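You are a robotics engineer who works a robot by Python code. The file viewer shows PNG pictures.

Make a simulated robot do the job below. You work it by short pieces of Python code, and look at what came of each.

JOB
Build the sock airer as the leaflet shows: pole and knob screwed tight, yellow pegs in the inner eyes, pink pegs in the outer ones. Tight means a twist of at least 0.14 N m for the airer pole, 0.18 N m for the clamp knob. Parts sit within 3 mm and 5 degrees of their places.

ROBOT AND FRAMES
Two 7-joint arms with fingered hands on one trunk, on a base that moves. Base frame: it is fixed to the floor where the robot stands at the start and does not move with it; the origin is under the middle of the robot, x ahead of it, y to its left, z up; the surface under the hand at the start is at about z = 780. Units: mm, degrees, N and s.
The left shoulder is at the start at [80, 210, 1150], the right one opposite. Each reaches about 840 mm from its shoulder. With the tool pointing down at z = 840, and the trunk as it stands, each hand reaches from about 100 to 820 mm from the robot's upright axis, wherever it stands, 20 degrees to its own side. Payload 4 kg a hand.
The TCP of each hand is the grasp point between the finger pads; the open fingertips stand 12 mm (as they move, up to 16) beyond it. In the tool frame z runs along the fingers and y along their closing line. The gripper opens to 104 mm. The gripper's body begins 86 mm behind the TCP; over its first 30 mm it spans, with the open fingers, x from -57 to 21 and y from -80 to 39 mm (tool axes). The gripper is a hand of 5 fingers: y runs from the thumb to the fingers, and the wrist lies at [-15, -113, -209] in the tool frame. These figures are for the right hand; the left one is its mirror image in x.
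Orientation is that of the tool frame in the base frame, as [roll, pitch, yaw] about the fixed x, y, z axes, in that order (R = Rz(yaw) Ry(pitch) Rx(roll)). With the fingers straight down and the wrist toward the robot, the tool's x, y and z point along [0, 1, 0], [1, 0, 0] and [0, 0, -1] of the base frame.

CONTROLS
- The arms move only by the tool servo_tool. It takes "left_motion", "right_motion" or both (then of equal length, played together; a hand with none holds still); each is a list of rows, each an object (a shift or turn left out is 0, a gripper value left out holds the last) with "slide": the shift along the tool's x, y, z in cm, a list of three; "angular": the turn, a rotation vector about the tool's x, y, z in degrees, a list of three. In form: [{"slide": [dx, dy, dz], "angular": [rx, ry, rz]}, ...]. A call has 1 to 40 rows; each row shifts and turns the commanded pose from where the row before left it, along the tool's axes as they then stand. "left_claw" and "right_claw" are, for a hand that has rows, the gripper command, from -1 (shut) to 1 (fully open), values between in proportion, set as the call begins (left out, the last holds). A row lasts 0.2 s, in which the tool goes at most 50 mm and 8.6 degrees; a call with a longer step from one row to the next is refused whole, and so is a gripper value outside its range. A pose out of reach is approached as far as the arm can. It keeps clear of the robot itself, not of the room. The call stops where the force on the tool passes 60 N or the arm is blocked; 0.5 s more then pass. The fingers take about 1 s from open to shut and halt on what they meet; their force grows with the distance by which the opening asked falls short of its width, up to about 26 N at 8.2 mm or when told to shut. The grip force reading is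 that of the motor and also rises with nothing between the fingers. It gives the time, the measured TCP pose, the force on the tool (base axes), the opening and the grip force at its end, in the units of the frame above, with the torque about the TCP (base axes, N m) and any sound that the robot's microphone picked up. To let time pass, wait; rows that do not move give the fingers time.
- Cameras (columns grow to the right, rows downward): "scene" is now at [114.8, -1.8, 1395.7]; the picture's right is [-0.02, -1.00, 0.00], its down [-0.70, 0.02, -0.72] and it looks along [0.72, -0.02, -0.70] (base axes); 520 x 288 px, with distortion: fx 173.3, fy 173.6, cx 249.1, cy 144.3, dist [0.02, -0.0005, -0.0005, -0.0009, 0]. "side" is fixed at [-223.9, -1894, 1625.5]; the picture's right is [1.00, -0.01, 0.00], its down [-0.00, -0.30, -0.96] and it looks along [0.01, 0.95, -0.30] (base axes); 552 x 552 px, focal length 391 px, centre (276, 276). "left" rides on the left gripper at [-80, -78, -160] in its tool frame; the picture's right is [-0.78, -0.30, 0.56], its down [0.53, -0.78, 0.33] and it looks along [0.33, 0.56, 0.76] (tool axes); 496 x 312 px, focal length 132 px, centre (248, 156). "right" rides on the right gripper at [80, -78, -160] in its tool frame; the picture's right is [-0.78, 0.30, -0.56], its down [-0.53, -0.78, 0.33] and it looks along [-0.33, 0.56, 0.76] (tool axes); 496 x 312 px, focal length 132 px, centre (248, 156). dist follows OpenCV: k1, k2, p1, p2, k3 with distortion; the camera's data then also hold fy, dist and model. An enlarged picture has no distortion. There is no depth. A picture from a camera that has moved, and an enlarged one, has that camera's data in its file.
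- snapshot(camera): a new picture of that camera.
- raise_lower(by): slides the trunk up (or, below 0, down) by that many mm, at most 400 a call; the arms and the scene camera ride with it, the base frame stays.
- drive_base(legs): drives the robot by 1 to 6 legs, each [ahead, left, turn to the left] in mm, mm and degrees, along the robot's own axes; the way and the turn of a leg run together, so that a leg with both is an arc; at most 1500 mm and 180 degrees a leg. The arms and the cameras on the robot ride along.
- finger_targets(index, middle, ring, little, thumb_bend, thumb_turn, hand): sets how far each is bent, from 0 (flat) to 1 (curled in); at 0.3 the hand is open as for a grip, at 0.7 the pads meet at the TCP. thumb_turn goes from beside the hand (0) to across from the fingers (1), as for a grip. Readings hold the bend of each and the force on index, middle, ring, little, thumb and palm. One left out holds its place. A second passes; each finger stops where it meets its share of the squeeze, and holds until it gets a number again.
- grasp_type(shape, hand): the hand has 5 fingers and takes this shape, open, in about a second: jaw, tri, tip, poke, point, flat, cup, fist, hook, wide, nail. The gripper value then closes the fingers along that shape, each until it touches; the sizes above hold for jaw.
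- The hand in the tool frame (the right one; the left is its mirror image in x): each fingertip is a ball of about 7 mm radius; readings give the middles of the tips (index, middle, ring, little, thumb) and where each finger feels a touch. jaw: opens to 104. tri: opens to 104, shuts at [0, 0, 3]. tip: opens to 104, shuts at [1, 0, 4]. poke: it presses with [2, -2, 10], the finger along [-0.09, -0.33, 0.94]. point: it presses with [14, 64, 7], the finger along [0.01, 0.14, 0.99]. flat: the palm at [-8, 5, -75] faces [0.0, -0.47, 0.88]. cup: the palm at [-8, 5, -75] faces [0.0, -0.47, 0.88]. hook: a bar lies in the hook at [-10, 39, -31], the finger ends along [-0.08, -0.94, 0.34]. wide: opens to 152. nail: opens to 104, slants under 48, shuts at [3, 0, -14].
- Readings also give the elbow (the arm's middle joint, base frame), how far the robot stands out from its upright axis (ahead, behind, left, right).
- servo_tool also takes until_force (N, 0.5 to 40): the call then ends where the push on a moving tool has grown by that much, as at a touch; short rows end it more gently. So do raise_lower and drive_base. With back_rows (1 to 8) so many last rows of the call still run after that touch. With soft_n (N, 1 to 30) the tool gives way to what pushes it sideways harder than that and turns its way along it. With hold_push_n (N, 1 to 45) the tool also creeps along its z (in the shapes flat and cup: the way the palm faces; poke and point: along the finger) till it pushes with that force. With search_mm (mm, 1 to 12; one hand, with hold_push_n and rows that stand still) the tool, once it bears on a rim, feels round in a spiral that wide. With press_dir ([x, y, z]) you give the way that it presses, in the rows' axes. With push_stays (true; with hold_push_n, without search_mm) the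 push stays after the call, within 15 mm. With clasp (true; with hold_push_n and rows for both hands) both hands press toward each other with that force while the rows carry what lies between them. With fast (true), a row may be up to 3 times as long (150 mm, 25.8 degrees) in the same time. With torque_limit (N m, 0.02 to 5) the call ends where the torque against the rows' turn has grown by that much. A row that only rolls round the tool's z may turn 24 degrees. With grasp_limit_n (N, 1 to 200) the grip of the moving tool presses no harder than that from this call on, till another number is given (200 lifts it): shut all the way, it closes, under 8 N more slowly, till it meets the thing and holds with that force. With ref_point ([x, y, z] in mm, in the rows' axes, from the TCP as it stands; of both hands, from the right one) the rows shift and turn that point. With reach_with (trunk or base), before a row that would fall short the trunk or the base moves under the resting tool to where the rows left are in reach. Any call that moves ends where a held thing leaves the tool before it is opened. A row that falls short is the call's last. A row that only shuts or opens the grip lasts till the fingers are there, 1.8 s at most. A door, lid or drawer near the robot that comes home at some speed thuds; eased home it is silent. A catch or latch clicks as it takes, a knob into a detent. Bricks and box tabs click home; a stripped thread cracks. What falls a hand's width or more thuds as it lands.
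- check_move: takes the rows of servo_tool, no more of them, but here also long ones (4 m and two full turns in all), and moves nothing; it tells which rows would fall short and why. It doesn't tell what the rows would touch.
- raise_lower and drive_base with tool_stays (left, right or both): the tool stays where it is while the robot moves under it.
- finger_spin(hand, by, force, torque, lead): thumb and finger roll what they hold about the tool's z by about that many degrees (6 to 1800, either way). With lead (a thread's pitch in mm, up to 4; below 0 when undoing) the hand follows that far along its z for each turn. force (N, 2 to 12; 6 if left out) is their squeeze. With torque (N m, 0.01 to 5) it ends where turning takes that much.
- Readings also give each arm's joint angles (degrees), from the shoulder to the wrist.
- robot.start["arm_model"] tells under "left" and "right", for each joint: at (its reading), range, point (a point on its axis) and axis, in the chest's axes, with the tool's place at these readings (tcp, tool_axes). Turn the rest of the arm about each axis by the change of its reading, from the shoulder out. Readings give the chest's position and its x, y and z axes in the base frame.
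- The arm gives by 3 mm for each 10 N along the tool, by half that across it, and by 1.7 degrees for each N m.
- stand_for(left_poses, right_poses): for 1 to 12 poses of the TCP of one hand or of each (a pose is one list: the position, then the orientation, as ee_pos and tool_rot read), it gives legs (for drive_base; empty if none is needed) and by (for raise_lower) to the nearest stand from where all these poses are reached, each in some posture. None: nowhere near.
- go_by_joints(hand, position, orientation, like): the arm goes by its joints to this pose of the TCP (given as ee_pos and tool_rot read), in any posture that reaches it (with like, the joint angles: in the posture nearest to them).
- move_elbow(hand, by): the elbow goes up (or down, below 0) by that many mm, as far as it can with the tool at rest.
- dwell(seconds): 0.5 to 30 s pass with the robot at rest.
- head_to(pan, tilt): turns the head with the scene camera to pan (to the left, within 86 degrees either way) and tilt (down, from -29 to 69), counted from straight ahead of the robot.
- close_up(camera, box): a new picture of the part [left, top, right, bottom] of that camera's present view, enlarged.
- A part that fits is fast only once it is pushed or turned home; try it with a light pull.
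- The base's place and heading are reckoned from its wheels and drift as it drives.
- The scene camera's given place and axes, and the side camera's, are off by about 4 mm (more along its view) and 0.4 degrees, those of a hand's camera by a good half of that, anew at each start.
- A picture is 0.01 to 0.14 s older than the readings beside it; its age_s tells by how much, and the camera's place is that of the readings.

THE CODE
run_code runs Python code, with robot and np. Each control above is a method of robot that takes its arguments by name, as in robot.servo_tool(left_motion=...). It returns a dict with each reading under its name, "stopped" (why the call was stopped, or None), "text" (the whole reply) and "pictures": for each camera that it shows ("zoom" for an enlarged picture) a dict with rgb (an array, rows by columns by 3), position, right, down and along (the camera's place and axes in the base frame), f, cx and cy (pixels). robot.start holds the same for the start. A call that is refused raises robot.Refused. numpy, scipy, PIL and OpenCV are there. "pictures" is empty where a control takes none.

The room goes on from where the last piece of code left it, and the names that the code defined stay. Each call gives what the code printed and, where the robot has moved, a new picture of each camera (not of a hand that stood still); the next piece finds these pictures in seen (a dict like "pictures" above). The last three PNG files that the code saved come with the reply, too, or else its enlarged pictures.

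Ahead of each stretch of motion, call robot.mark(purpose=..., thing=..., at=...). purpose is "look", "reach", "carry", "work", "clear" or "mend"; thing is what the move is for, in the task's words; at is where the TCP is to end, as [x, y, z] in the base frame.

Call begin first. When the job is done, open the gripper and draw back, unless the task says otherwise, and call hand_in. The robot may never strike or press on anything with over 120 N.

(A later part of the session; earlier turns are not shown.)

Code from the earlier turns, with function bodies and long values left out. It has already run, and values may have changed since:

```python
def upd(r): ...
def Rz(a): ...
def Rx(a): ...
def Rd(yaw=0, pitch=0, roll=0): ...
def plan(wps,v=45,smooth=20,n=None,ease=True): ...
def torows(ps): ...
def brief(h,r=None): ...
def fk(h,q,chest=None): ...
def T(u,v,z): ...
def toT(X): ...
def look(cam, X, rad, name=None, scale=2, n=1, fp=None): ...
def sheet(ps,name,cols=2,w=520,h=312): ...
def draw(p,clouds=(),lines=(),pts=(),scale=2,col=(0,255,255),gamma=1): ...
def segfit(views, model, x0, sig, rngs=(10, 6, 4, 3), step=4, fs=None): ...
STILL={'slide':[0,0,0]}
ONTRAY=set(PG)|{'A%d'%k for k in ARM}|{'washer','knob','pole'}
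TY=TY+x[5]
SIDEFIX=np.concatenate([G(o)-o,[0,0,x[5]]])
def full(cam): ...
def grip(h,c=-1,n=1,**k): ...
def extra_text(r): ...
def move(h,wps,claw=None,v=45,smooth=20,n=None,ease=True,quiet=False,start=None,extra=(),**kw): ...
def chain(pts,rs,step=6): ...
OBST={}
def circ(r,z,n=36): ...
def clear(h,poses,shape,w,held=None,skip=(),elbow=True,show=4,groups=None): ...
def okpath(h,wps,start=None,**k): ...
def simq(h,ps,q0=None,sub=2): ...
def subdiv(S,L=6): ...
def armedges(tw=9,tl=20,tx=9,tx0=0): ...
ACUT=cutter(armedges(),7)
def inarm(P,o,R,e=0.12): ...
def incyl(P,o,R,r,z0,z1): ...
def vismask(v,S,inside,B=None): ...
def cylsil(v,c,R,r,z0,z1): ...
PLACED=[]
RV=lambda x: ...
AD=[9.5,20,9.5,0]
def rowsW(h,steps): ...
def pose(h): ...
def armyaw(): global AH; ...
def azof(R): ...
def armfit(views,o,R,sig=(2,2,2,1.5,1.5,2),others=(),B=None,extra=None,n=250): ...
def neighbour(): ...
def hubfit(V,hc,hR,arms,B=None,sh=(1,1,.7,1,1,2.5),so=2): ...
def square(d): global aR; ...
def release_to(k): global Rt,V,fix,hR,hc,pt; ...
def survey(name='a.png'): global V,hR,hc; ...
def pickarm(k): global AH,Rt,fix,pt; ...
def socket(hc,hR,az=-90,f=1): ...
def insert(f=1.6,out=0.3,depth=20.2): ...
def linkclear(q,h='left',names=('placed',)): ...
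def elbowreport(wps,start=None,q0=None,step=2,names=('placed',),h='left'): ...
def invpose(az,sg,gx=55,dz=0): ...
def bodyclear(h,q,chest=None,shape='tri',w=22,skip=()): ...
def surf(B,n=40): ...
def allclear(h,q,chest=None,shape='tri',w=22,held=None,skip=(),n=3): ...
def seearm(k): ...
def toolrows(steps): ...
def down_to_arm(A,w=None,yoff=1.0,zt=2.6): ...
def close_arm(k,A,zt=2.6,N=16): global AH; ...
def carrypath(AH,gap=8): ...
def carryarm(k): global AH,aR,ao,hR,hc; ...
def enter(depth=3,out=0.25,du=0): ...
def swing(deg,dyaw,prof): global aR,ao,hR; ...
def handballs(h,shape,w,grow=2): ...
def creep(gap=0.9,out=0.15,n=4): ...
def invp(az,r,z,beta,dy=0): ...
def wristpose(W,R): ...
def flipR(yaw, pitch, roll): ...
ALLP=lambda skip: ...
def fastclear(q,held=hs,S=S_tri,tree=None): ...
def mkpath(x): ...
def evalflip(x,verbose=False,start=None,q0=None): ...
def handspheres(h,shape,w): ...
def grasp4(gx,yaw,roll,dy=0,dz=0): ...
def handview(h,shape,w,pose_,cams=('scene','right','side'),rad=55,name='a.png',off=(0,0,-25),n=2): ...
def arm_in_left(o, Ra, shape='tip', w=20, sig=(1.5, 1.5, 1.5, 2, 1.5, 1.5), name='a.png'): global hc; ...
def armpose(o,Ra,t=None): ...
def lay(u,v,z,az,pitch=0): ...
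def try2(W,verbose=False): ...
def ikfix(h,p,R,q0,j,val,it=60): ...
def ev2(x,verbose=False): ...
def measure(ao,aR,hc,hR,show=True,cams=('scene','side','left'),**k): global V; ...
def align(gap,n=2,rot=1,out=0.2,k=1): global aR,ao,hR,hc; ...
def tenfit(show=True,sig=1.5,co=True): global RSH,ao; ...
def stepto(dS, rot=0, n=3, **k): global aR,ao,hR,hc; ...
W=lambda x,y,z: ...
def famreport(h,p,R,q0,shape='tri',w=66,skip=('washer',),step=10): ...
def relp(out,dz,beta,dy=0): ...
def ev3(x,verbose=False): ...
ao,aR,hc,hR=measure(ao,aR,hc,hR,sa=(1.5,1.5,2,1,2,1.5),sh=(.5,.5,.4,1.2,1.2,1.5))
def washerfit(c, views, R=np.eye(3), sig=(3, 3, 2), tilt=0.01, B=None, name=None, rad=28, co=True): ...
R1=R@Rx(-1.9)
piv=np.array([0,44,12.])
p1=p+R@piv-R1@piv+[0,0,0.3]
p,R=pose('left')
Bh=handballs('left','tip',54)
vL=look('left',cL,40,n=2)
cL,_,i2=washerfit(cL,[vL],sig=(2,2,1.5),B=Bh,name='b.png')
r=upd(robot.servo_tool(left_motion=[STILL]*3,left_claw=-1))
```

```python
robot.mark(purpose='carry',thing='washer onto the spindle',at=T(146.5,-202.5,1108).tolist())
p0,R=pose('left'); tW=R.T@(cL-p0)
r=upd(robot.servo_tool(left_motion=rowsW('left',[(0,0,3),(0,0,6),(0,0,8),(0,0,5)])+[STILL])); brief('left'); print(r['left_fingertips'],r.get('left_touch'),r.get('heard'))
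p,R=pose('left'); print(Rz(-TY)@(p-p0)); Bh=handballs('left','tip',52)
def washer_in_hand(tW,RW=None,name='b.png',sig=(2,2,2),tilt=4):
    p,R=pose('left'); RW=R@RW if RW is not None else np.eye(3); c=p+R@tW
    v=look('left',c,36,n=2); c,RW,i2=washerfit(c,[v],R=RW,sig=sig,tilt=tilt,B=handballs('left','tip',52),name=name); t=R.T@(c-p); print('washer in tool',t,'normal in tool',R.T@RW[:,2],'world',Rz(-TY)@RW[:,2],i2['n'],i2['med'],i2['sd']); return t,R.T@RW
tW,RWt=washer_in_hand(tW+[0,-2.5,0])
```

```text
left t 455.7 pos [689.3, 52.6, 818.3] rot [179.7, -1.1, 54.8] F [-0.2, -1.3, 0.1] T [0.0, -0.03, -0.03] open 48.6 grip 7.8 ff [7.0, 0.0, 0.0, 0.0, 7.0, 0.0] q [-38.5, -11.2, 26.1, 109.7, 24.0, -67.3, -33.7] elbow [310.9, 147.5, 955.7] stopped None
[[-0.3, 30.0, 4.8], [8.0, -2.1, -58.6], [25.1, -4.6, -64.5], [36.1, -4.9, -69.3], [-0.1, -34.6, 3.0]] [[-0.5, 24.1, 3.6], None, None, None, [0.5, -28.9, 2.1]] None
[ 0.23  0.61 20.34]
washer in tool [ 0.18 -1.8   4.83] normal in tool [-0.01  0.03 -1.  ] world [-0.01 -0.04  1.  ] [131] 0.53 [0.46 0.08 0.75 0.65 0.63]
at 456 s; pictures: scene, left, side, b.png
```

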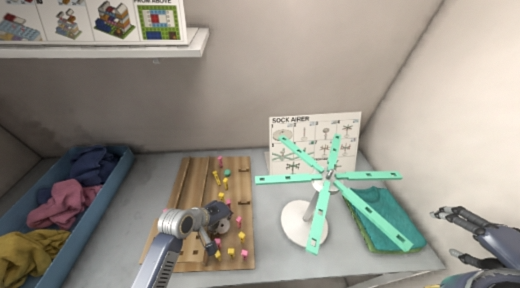

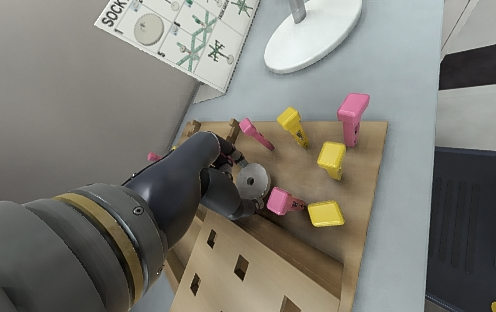

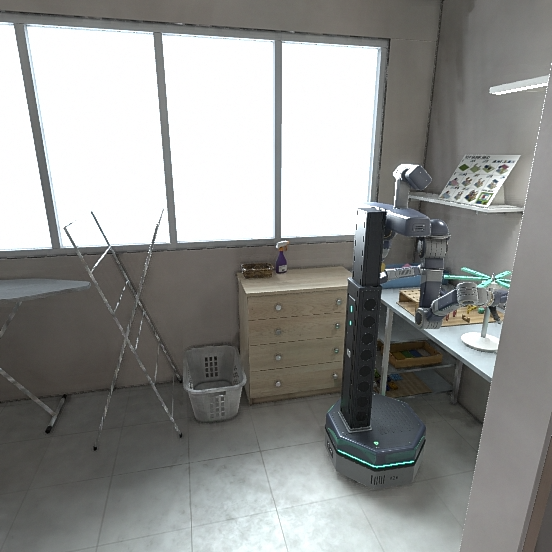

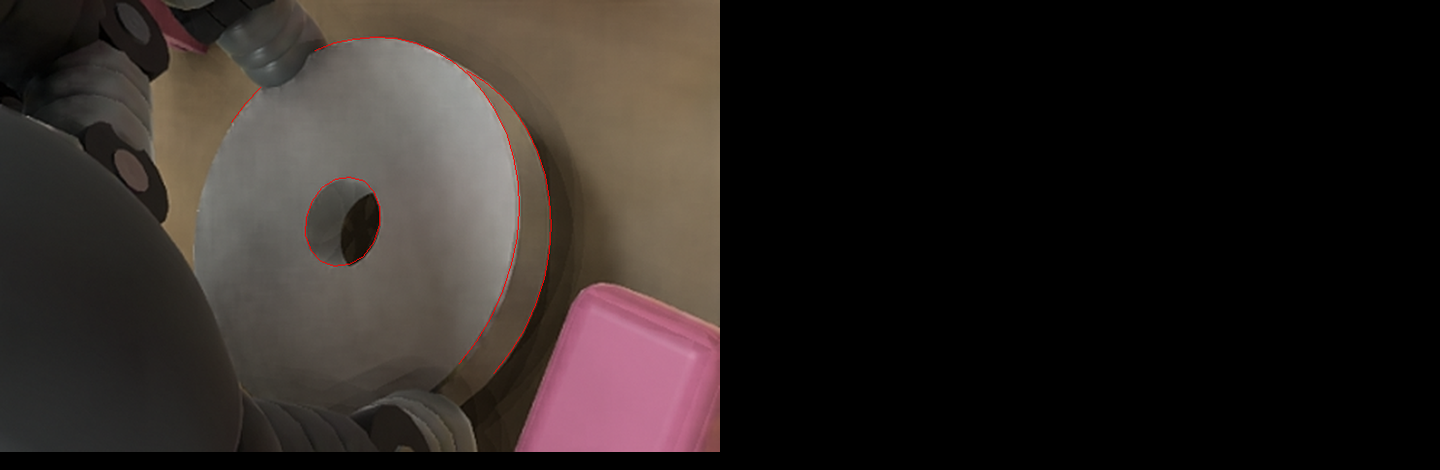

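```python
p0,R=pose('left')
r=move('left',[(p0+[0,0,85],R)],v=25); print(r['left_fingertips'],r.get('left_touch'),r.get('heard'))
tW,RWt=washer_in_hand(tW,RWt)
SP=T(147,-202.6,1122)
for yaw in (-45,-60,-30):
    Rs_=Rd(TY+yaw)
    wps=[(T(135,100,1080),Rd(TY-45)),(T(140,20,1165),Rd(TY+(yaw-45)/2)),(T(146,-150,1165),Rs_),(SP+[0,0,24],Rs_)]
    print(yaw,okpath('left',wps,v=40,smooth=50)); o=elbowreport(wps,step=3)
```

```text
5 rows; err [-1.6 -0.1 -0.3] [0. 0. 0.]
left t 457.2 pos [687.7, 54.4, 903.4] rot [179.7, -1.1, 54.8] F [1.1, 0.0, 0.0] T [0.03, -0.01, -0.02] open 48.3 grip 7.5 ff [7.0, 0.0, 0.0, 0.0, 7.0, 0.1] q [-36.7, -2.7, 28.1, 121.4, 21.3, -86.9, -31.1] elbow [348.9, 124.5, 949.5] stopped None
  > left joints allow a turn about the tool's z of: [50.0, -100.0]
[[-0.3, 30.0, 4.8], [8.0, -2.1, -58.6], [25.1, -4.6, -64.5], [36.1, -4.9, -69.3], [-0.1, -34.6, 3.0]] [[-1.0, 24.4, 5.1], None, None, None, [1.0, -29.2, 1.9]] None
washer in tool [ 0.4  -1.59  5.25] normal in tool [-0.01 -0.01 -1.  ] world [-0.03 -0.01  1.  ] [133] 0.46 [0.43 0.09 0.72 0.8  0.53]
-45 (True, 15, 'every row is in reach')
0 [131. 112. 918.] [-37.  -0.  28. 123.  20. -91. -30.] [-181.  239.  948.] 172 [172, 172, 172, 172, 172, 172, 172, 172]
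3 [ 134.  103. 1033.] [   7.   26.  -19.  128.   30. -115.  -10.] [-49. 255. 970.] 196 [209, 206, 202, 198]
6 [ 139.   44. 1139.] [  12.   63.  -39.  119.   56. -115.   27.] [  92.  302. 1100.] 209 [250, 243, 232, 217]
9 [ 143.  -75. 1165.] [  -7.   74.  -45.  102.   49. -110.   36.] [ 124.  214. 1154.] 149 [217, 200, 181, 159, 138]
12 [ 147. -189. 1151.] [-22.  79. -50.  83.  42. -99.  38.] [ 115.  137. 1177.] 98 [176, 154, 132, 109, 88, 70, 56, 48]
-60 (True, 15, 'every row is in reach')
0 [131. 112. 918.] [-37.  -0.  28. 123.  20. -91. -30.] [-181.  239.  948.] 172 [172, 172, 172, 172, 172, 172, 172, 172]
3 [ 134.  103. 1033.] [   7.   26.  -19.  128.   30. -115.  -10.] [-49. 256. 970.] 196 [209, 206, 202, 198]
6 [ 139.   44. 1139.] [  12.   62.  -36.  118.   57. -115.   20.] [  89.  297. 1092.] 207 [250, 242, 230, 215]
9 [ 143.  -75. 1165.] [  -6.   72.  -41.  101.   54. -107.   23.] [ 120.  217. 1142.] 147 [215, 198, 179, 158, 137, 116]
12 [ 147. -189. 1151.] [-21.  76. -46.  82.  48. -95.  22.] [ 114.  145. 1164.] 96 [170, 150, 128, 106, 86, 68, 55, 48]
-30 (True, 15, 'every row is in reach')
0 [131. 112. 918.] [-37.  -0.  28. 123.  20. -91. -30.] [-181.  239.  948.] 172 [172, 172, 172, 172, 172, 172, 172, 172]
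3 [ 134.  103. 1033.] [   7.   26.  -19.  128.   30. -115.  -10.] [-49. 255. 970.] 196 [209, 206, 202, 198]
6 [ 139.   44. 1139.] [  13.   65.  -42.  120.   55. -115.   34.] [  96.  308. 1110.] 212 [250, 244, 233, 220]
9 [ 143.  -75. 1165.] [  -7.   78.  -50.  103.   48. -112.   50.] [ 130.  213. 1175.] 155 [223, 206, 187, 166, 144]
12 [ 147. -189. 1151.] [ -24.   83.  -56.   81.   40. -104.   55.] [ 116.  128. 1199.] 106 [185, 164, 141, 117, 95, 75, 59, 50]
at 457 s; pictures: scene, left, side, b.png
```

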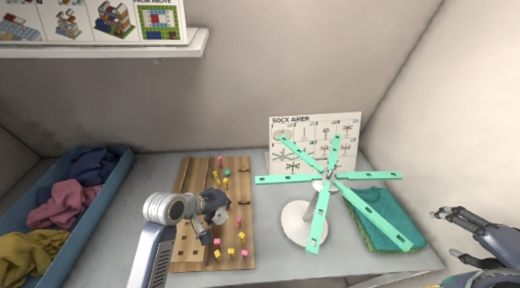

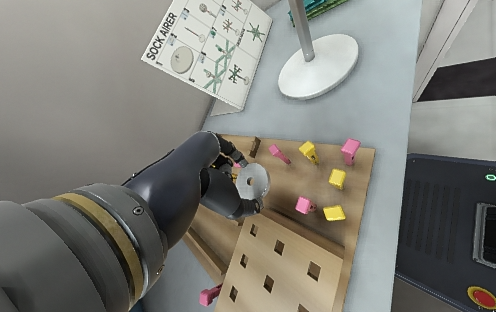

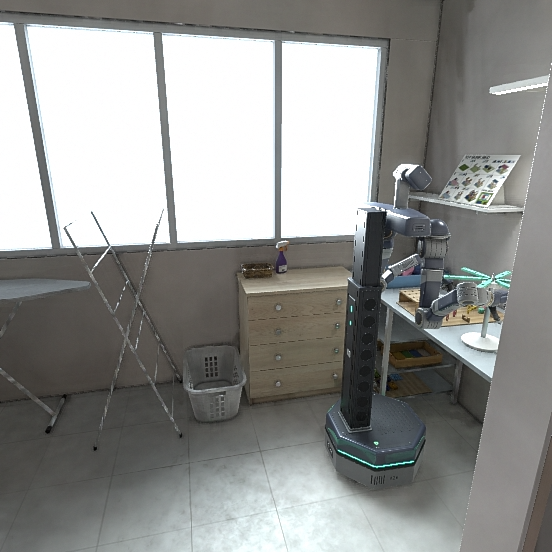

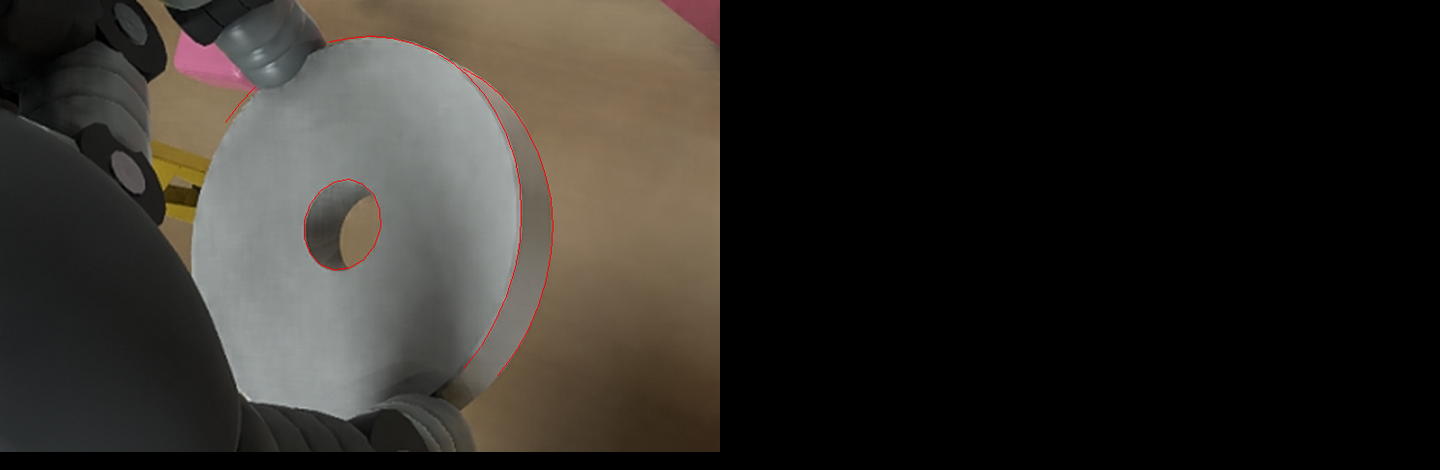

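```python
camS=np.array(full('scene')['position'],float)
def seen_frac(P,q,shape,w,cam=camS,h='left'):
    p,R,pts,axs=fk(h,q); S,G=handspheres(h,shape,w); B=np.vstack([np.c_[S[:,:3]@R.T+p,S[:,3]],np.array(chain([pts[5],pts[3],pts[1]],[45,55,50],25))])
    d=cam-P; L=np.linalg.norm(d,axis=1); d=d/L[:,None]; t=np.clip(((B[None,:,:3]-P[:,None])*d[:,None]).sum(2),0,L[:,None]); return (np.linalg.norm(B[None,:,:3]-P[:,None]-t[...,None]*d[:,None],axis=2)>B[None,:,3]).all(1)
for yaw in (-100,-85,-70,-45,-20,-5,10):
    Rs_=Rd(TY+yaw)
    wps=[(T(215,110,1020),Rd(TY-45)),(T(225,20,1165),Rd(TY+(yaw-45)/2)),(T(150,-170,1165),Rs_),(SP+[0,0,24],Rs_)]
    ps=plan([pose('left')]+wps,v=40,smooth=50); o=simq('left',ps); Q=np.array([a_[0] for a_ in o]); q=Q[-1]
    rim=np.array(circ(28,0,24))[:,0]+SP+[0,0,19]
    print(yaw,okpath('left',wps,v=40,smooth=50)[:2],'e',round(max(a_[1] for a_ in o),1),'q6min',round(Q[:,5].min()),np.round(q),np.round(o[-1][2]),'rim',seen_frac(rim,q,'tip',50).mean().round(2),'spindle',seen_frac(SP-np.array([[0,0,0],[0,0,15],[0,0,30.]]),q,'tip',50))
```

```text
-100 (True, 16) e 0.3 q6min -115 [ -30.   73.  -25.   65.   55. -100.  -29.] [  87.  100. 1145.] rim 0.75 spindle [ True  True  True]
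-85 (True, 16) e 0.3 q6min -115 [-30.  71. -26.  72.  47. -99. -13.] [  83.  102. 1133.] rim 0.62 spindle [ True  True  True]
-70 (True, 16) e 0.3 q6min -115 [-31.  70. -28.  77.  38. -99.   3.] [  80.  101. 1127.] rim 0.5 spindle [ True  True  True]
-45 (True, 16) e 0.3 q6min -115 [ -33.   71.  -35.   80.   26. -104.   29.] [  78.   92. 1134.] rim 0.67 spindle [False False  True]
-20 (True, 16) e 0.3 q6min -115 [ -33.   78.  -49.   76.   26. -110.   58.] [  90.   87. 1175.] rim 0.0 spindle [False False  True]
-5 (True, 16) e 0.3 q6min -115 [ -33.   87.  -62.   70.   36. -112.   78.] [  99.   85. 1224.] rim 0.0 spindle [False False  True]
10 (True, 16) e 0.3 q6min -115 [ -36.   96.  -75.   62.   49. -113.   95.] [  93.   75. 1273.] rim 0.12 spindle [False  True  True]
at 457 s; pictures: scene, side
```

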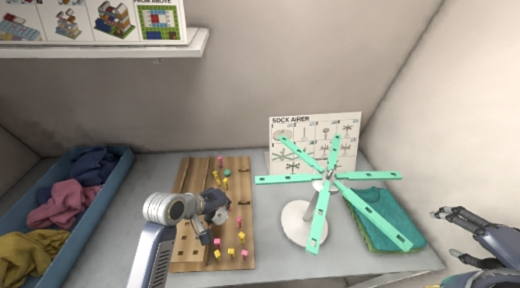

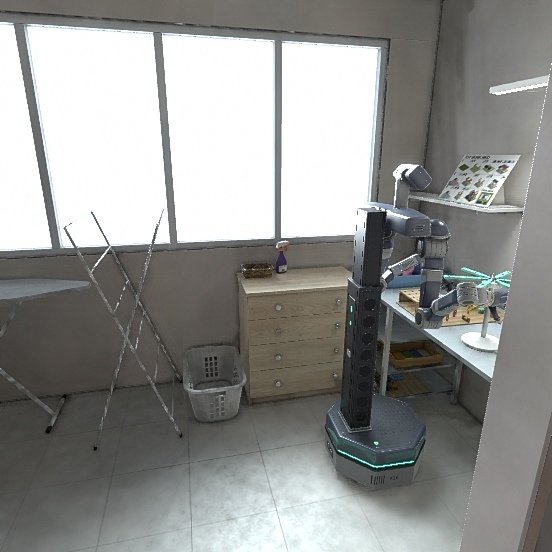

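```python
ONTRAY.discard('washer'); OBST.pop('washer',None)
Rs_=Rd(TY-90,0,0)
wps=[(T(200,110,1010),Rd(TY-48)),(T(215,20,1165),Rd(TY-68)),(T(152,-170,1168),Rs_),(SP+[0,0,27]+Rs_[:,1]*1.7,Rs_)]
o=elbowreport(wps,step=3); print(clear('left',plan([pose('left')]+wps,v=36,smooth=50),'tip',50,show=0)[:4])
r=move('left',wps,v=36,smooth=50); print(r['left_fingertips'],r.get('left_touch'),r.get('heard')); assert not r['stopped']
tW,RWt=washer_in_hand(tW,RWt)
p,R=pose('left'); X=[SP+[0,0,25],SP-[0,0,35]]
sheet([look(c,X,35,n=2) for c in ('scene','right','side','left')],'a.png',2,720,450)
```

```text
0 [139. 113. 916.] [-36.   1.  29. 121.  21. -91. -32.] [-175.  234.  948.] 171 [170, 171, 171, 171, 171, 171, 170, 170]
3 [ 198.  102. 1019.] [ -28.   32.   26.  113.   14. -115.  -38.] [-37. 159. 985.] 145 [171, 164, 157, 149]
6 [ 212.   38. 1133.] [   1.   58.  -19.   99.   50. -115.  -12.] [  83.  243. 1072.] 169 [225, 211, 196, 178]
9 [ 183.  -77. 1167.] [ -14.   68.  -23.   86.   54. -110.  -12.] [ 105.  177. 1119.] 114 [184, 165, 145, 124, 104]
12 [ 149. -191. 1155.] [ -27.   73.  -28.   71.   53. -100.  -17.] [  93.  113. 1143.] 67 [134, 113, 93, 75, 60, 49, 44, 46]
[('pole', (25.4, 'indextip', 16)), ('rack', (36.9, 'thumbtip', 0)), ('placed', (40.4, 'thumbtip', 17)), ('P2', (40.6, 'thumbtip', 0))]
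17 rows; err [ 1.19  0.99 -0.4 ] [-0.   -0.    0.13]
left t 461.9 pos [760.2, -257.7, 1149.5] rot [180.0, 0.0, 10.0] F [0.1, -0.2, 0.4] T [0.02, 0.01, 0.01] open 47.9 grip 8.3 ff [7.5, 0.1, 0.0, 0.0, 7.5, 0.0] q [-22.3, 77.2, -41.3, 69.2, 63.8, -91.4, -13.1] elbow [663.7, 72.2, 1166.5] stopped None
  > left joints allow a turn about the tool's z of: [70.0, -110.0]
[[-0.3, 30.0, 4.8], [8.0, -2.1, -58.6], [25.1, -4.6, -64.5], [36.1, -4.9, -69.3], [-1.2, -34.3, 3.0]] [[-0.9, 26.2, 3.0], None, None, None, [-0.4, -29.7, 3.1]] None
washer in tool [-0.4  -1.46  3.36] normal in tool [ 0.02  0.04 -1.  ] world [ 0.02 -0.04  1.  ] [112] 0.3 [0.32 0.28 0.75 0.75 0.69]
at 462 s; pictures: scene, left, side, b.png, a.png
```

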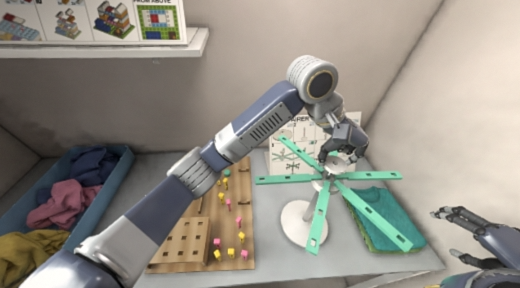

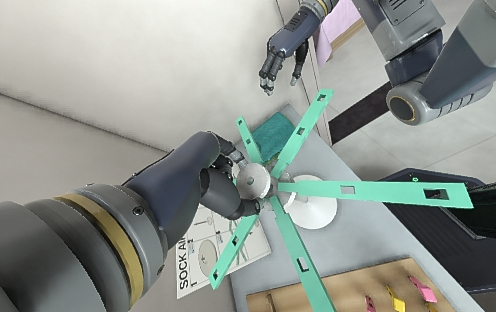

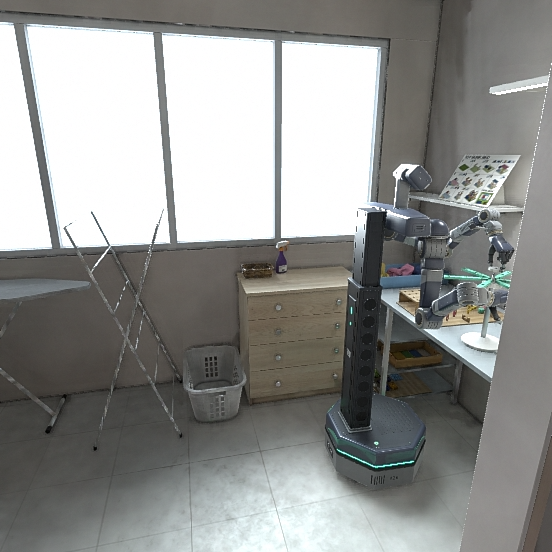

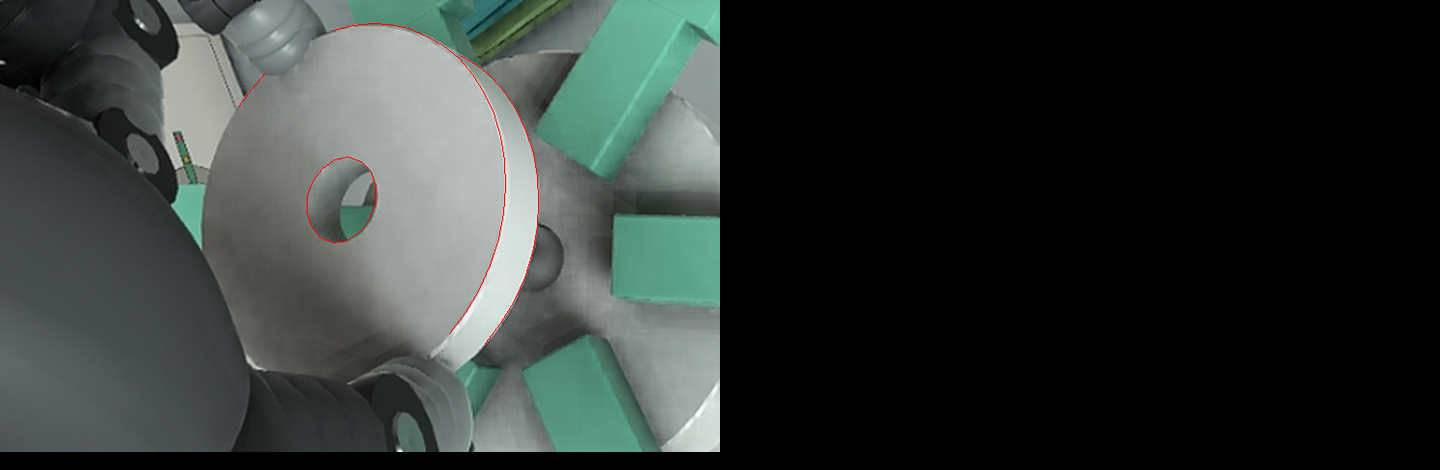

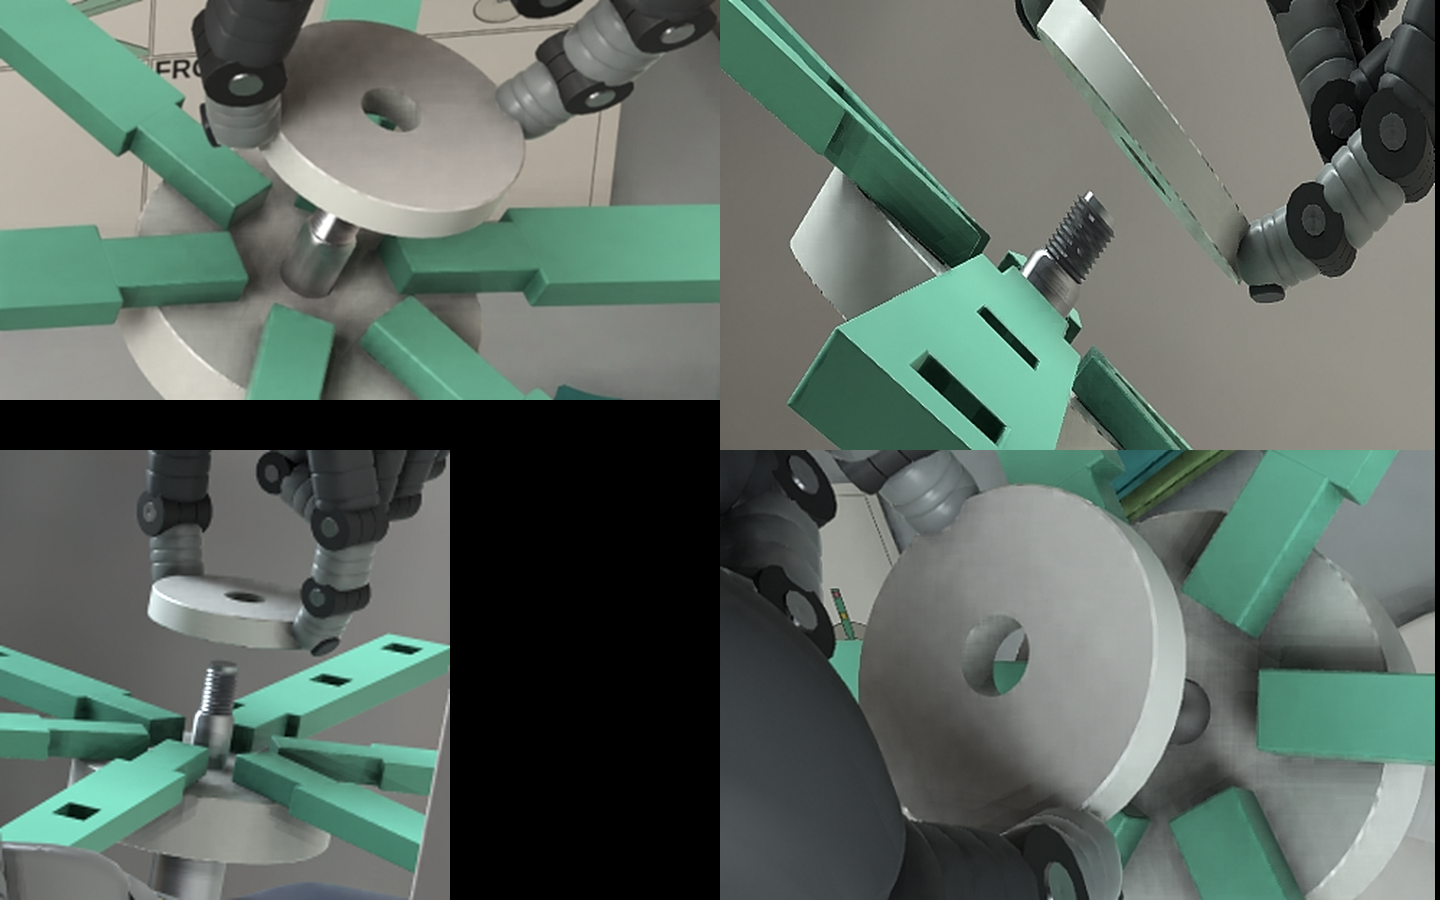

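```python
SPT=T(147.0,-202.6,1122.0)   # spindle tip, scene frame
SH={'scene':np.zeros(3),'side':np.array([-0.5,0.9,0.7]),'right':np.array([-3.6,0.6,4.4]),'left':np.array([-3,1.2,0.8])}
def spmodel(v):
    I=np.eye(3); return np.vstack([subdiv(cylsil(v,SPT,I,5.95,-36,-19.5),5),subdiv(cylsil(v,SPT,I,4.6,-15,-1.5),5),np.array(circ(4.3,0,12)),np.array(circ(6.1,-37,16))])
V={c:look(c,[SPT+[0,0,25],SPT-[0,0,35]],35,n=3) for c in ('scene','right','side','left')}; V['side']['fix']=SIDEFIX
p,R=pose('left'); cW=p+R@tW-SH['left']; RW=R@RWt
W0=np.array(circ(28,0,48)+circ(6.5,0,16)+circ(28,-10,48))
sheet([draw(v,lines=np.vstack([spmodel(v)+SPT,W0@RW.T+cW])+SH[c],scale=1.5) for c,v in V.items()],'a.png',2,720,450)
```

```text
at 462 s; pictures: a.png
```

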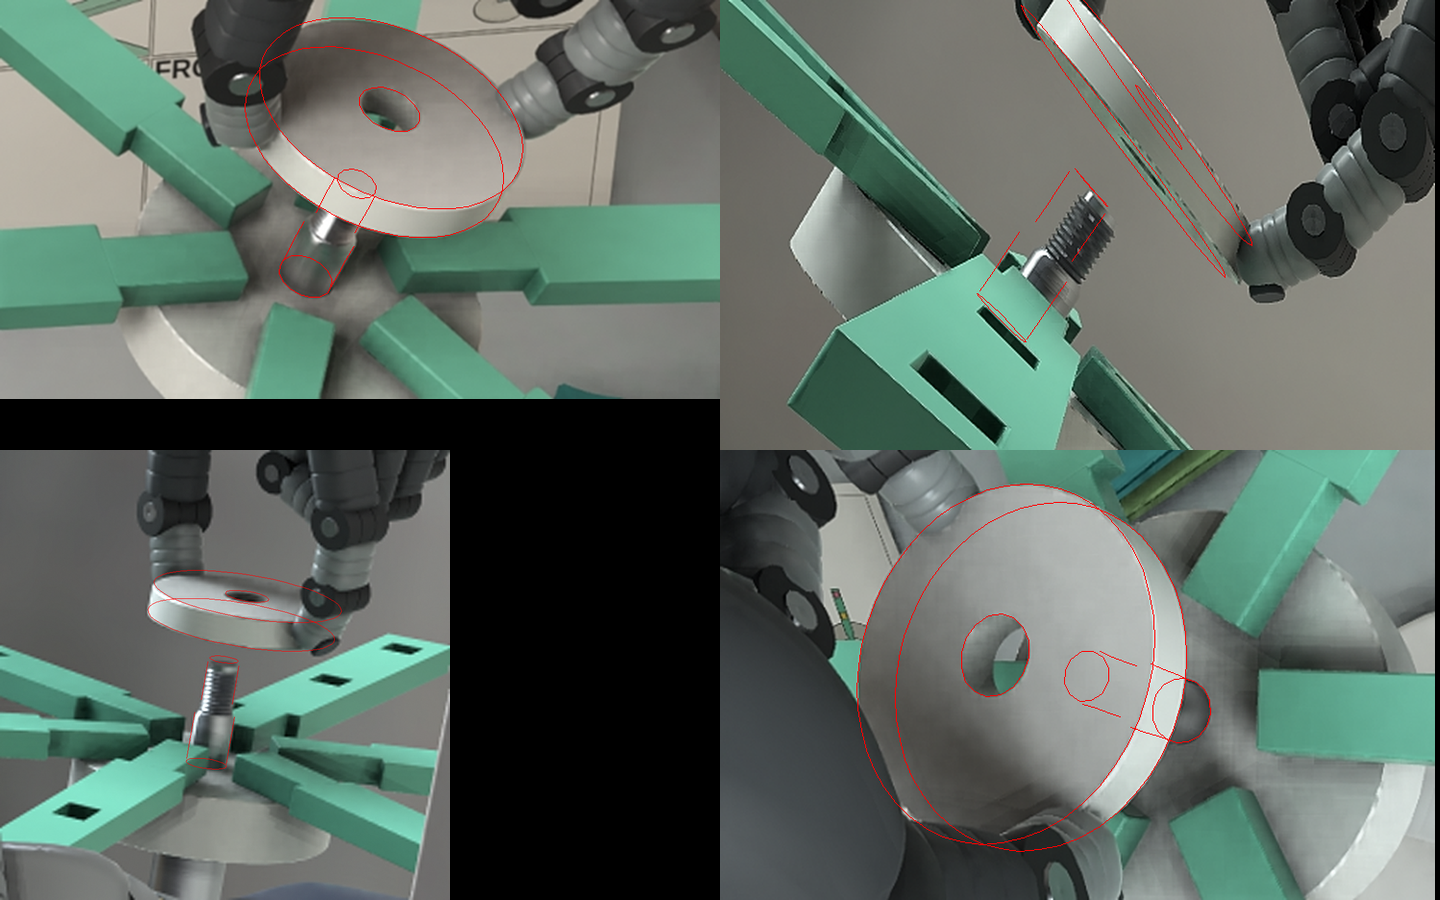

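```python
SH['right']=np.array([-3.6,0.6,4.4])+Rz(TY+211)@[0,3.3,-1]
def wsfit(cW,RW,sig=1.5,tilt=2,show='a.png',w=50):
    V={c:look(c,[cW,SPT-[0,0,35]],35,n=3) for c in ('scene','right','side','left')}; V['side']['fix']=SIDEFIX
    B=handballs('left','tip',w); M={}; names=list(V)
    inside=lambda P:(incyl(P,cW,RW,27.7,-9.9,-0.1)&~incyl(P,cW,RW,6.7,-11,1))|incyl(P,SPT,np.eye(3),4.2,-40,-0.2)|incyl(P,SPT,np.eye(3),5.6,-40,-19.5)|incyl(P,hc,hR,39.8,-21.9,-0.2)|np.any([inarm(P,o,R,-0.3) for o,R in PLACED],0)
    RT=np.vstack([(lambda A:A[(A[:,:,0].max(1)<26)&(A[:,:,2].min(1)>-10.1)])(ACUT(armedges(*AD)))@R.T+o for o,R in PLACED])
    for c,v in V.items():
        S=spmodel(v)+SPT; Wm=np.vstack([W0,circ(6.5,-10,16),subdiv(cylsil(v,cW,RW,28,-1,-9),4)])
        Bv=B.copy(); Bv[:,:3]-=SH['left']; vv=dict(v)
        M[c]=(S[vismask(v,S+0,inside,Bv)],Wm[vismask(v,Wm@RW.T+cW,inside,Bv)])
    def m(x,v):
        c=v['cam']; j=5+3*names.index(c); return np.vstack([M[c][0],M[c][1]@(RV([x[3],x[4],0])@RW).T+cW+x[:3]])+SH[c]+x[j:j+3]
    sg=[sig]*3+[tilt]*2+[.4]*3+[1.5]*3+[.7]*3+[1.5]*3; x=np.zeros(17)
    x,info=segfit(list(V.values()),m,x,sg,rngs=(8,5,3,3),step=3); print(info['n'],info['med'],'shifts',x[5:],'sd',info['sd'][:5])
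    if show: sheet([draw(v,lines=m(x,v),scale=1.5) for v in V.values()],show,2,720,450)
    for i,c in enumerate(names):
        if c in('right','left'): SH[c]=SH[c]+x[5+3*i:8+3*i]
    cW=cW+x[:3]; RW=RV([x[3],x[4],0])@RW; print('washer bottom centre - spindle tip (u,v,z)',Rz(-TY)@(cW-RW[:,2]*10-SPT),'lean deg',np.degrees(Rz(-TY)@RW[:,2])[:2]); return cW,RW
cW,RW=wsfit(cW,RW)
```

```text
[129, 148, 163, 134] 0.45 shifts [ 0.12 -0.14 -0.66  4.87  3.85  0.44  0.15  0.   -1.36  0.55 -0.22 -1.3 ] sd [0.16 0.16 0.15 0.21 0.2 ]
washer bottom centre - spindle tip (u,v,z) [ 3.01 -0.9  13.54] lean deg [ 1.54 -1.15]
at 462 s; pictures: a.png
```

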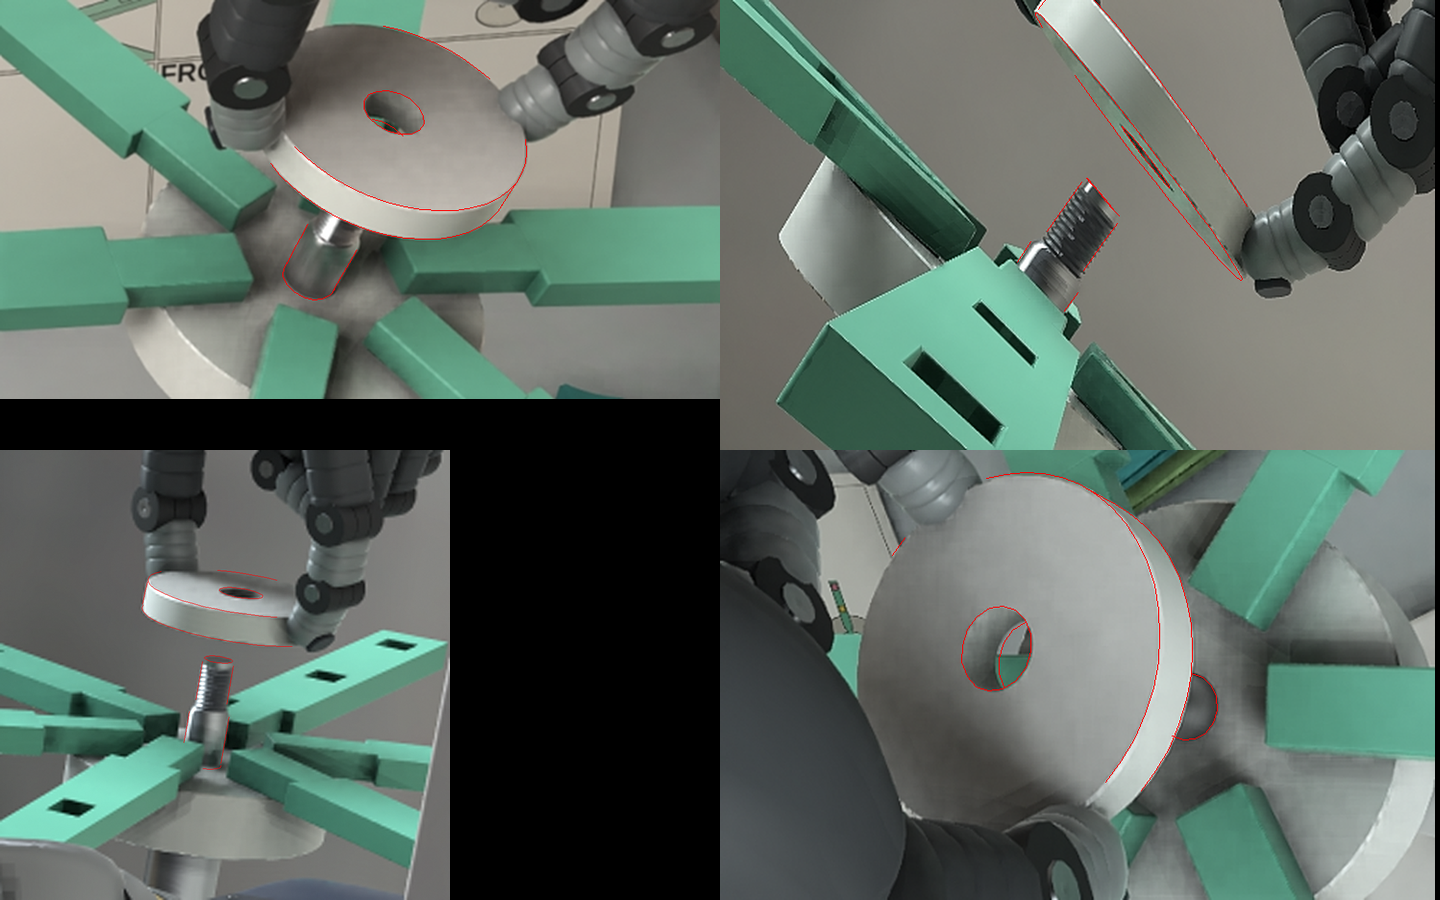

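```python
def objstep(c,Ro,dT,level=0,n=3,h='left',ref=None,**k):
    # shift a held thing (point c, axes Ro, scene frame) by dT in tray axes and level its z by a share
    p,R=pose(h); ax=np.cross(Ro[:,2],[0,0,1.]); Q=RV(np.degrees(ax)*level); ct=(c+SH['left']) if ref is None else ref
    d=Rz(TY)@np.array(dT,float); p1=ct+d+Q@(p-ct)
    r=upd(robot.servo_tool(**{h+'_motion':torows(plan([(p,R),(p1,Q@R)],n=n))},**k)); brief(h); extra_text(r); print(r.get(h+'_touch')); p2=pose(h)[0]; print('hand moved',Rz(-TY)@(p2-p),'asked',Rz(-TY)@(p1-p))
    return c+d+((p2-p1) if r['stopped'] else 0),Q@Ro,r
cW,RW,r=objstep(cW,RW,[-2.6,0.7,-10],level=0.9,n=3)
cW,RW=wsfit(cW,RW)
```

```text
left t 463.0 pos [758.2, -258.3, 1140.6] rot [179.0, -1.5, 10.0] F [0.5, 0.1, -0.6] T [-0.04, 0.03, -0.02] open 47.9 grip 8.3 ff [7.7, 0.0, 0.0, 0.0, 7.6, 0.0] q [-21.2, 74.9, -42.0, 72.6, 62.4, -89.9, -12.8] elbow [665.4, 76.4, 1155.5] stopped None
  > left joints allow a turn about the tool's z of: [70.0, -120.0]
[[0.2, 25.5, 4.0], None, None, None, [-0.2, -30.2, 2.9]]
hand moved [-3.35 -0.25 -9.47] asked [-2.69  0.76 -9.97]
[116, 155, 134, 125] 0.45 shifts [-0.04 -0.08 -0.49  9.92  8.4   0.27  0.17 -0.03 -1.51 -1.11 -1.85  0.11] sd [0.16 0.17 0.18 0.2  0.2 ]
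washer bottom centre - spindle tip (u,v,z) [1.12 0.45 3.67] lean deg [ 0.34 -0.05]
at 463 s; pictures: scene, left, side, a.png
```

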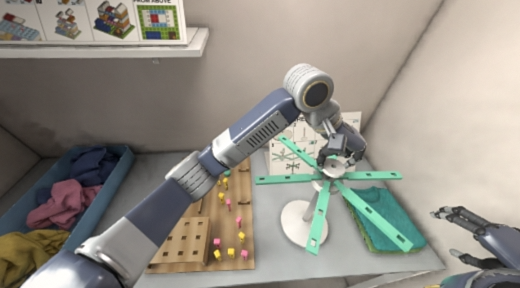

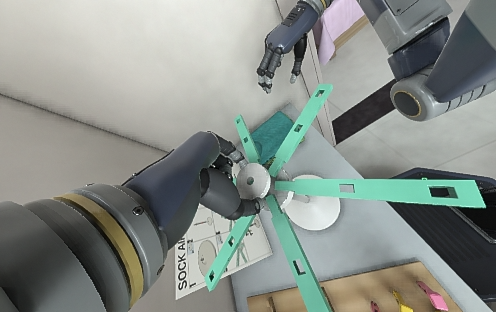

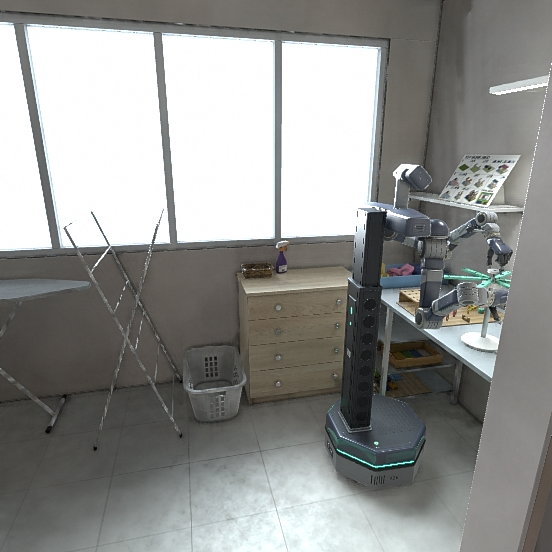

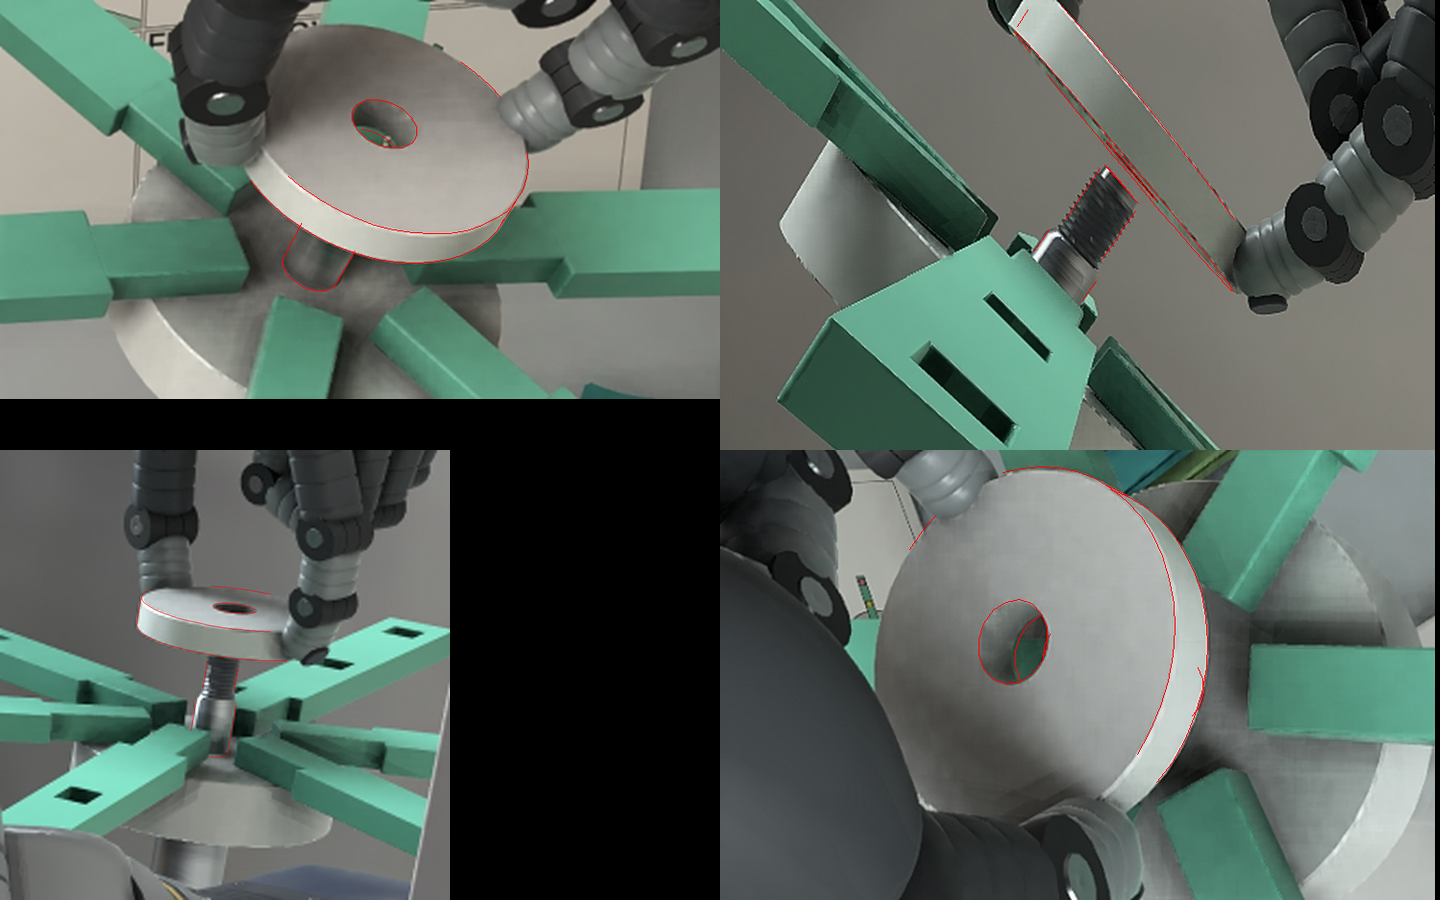

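```python
SH['right']=np.array([-3.6,0.6,4.4])+Rz(TY+211)@[0,3.3,-1]+[4.87,3.85,0.44]; SHR=SH['right'].copy()
pb=pose('left')[0]
r=upd(robot.servo_tool(left_motion=rowsW('left',[(-0.6,-0.2,-2),(-0.2,-0.1,-3),(0,0,-4.5),(0,0,-4.5),(0,0,-3)]),until_force=1.8)); brief('left'); print(r.get('left_touch')); dm=pose('left')[0]-pb; print(Rz(-TY)@dm)
cW,RW=wsfit(cW+(dm if r['stopped'] else Rz(TY)@[-.8,-.3,-17]),RW); SH['right']=SHR.copy()
```

```text
left t 464.4 pos [757.4, -257.3, 1122.6] rot [179.0, -1.4, 10.0] F [-0.4, -0.5, -0.1] T [-0.01, 0.0, -0.04] open 47.9 grip 8.6 ff [7.5, 0.0, 0.0, 0.0, 7.6, 0.1] q [-20.7, 72.5, -42.7, 73.8, 61.3, -88.7, -13.1] elbow [655.6, 81.4, 1141.4] stopped None
[[-0.7, 24.8, 3.3], None, None, None, [1.5, -28.8, 3.7]]
[  0.76   1.85 -18.45]
[129, 126, 127, 141] 0.5 shifts [-0.51 -0.48 -0.16 -0.15 -0.06 -0.13  0.12 -0.02 -1.28 -0.83  2.36  3.61] sd [0.18 0.18 0.14 0.18 0.23]
washer bottom centre - spindle tip (u,v,z) [  1.39   1.22 -13.14] lean deg [-0.29  0.26]
at 464 s; pictures: scene, left, side, a.png
```

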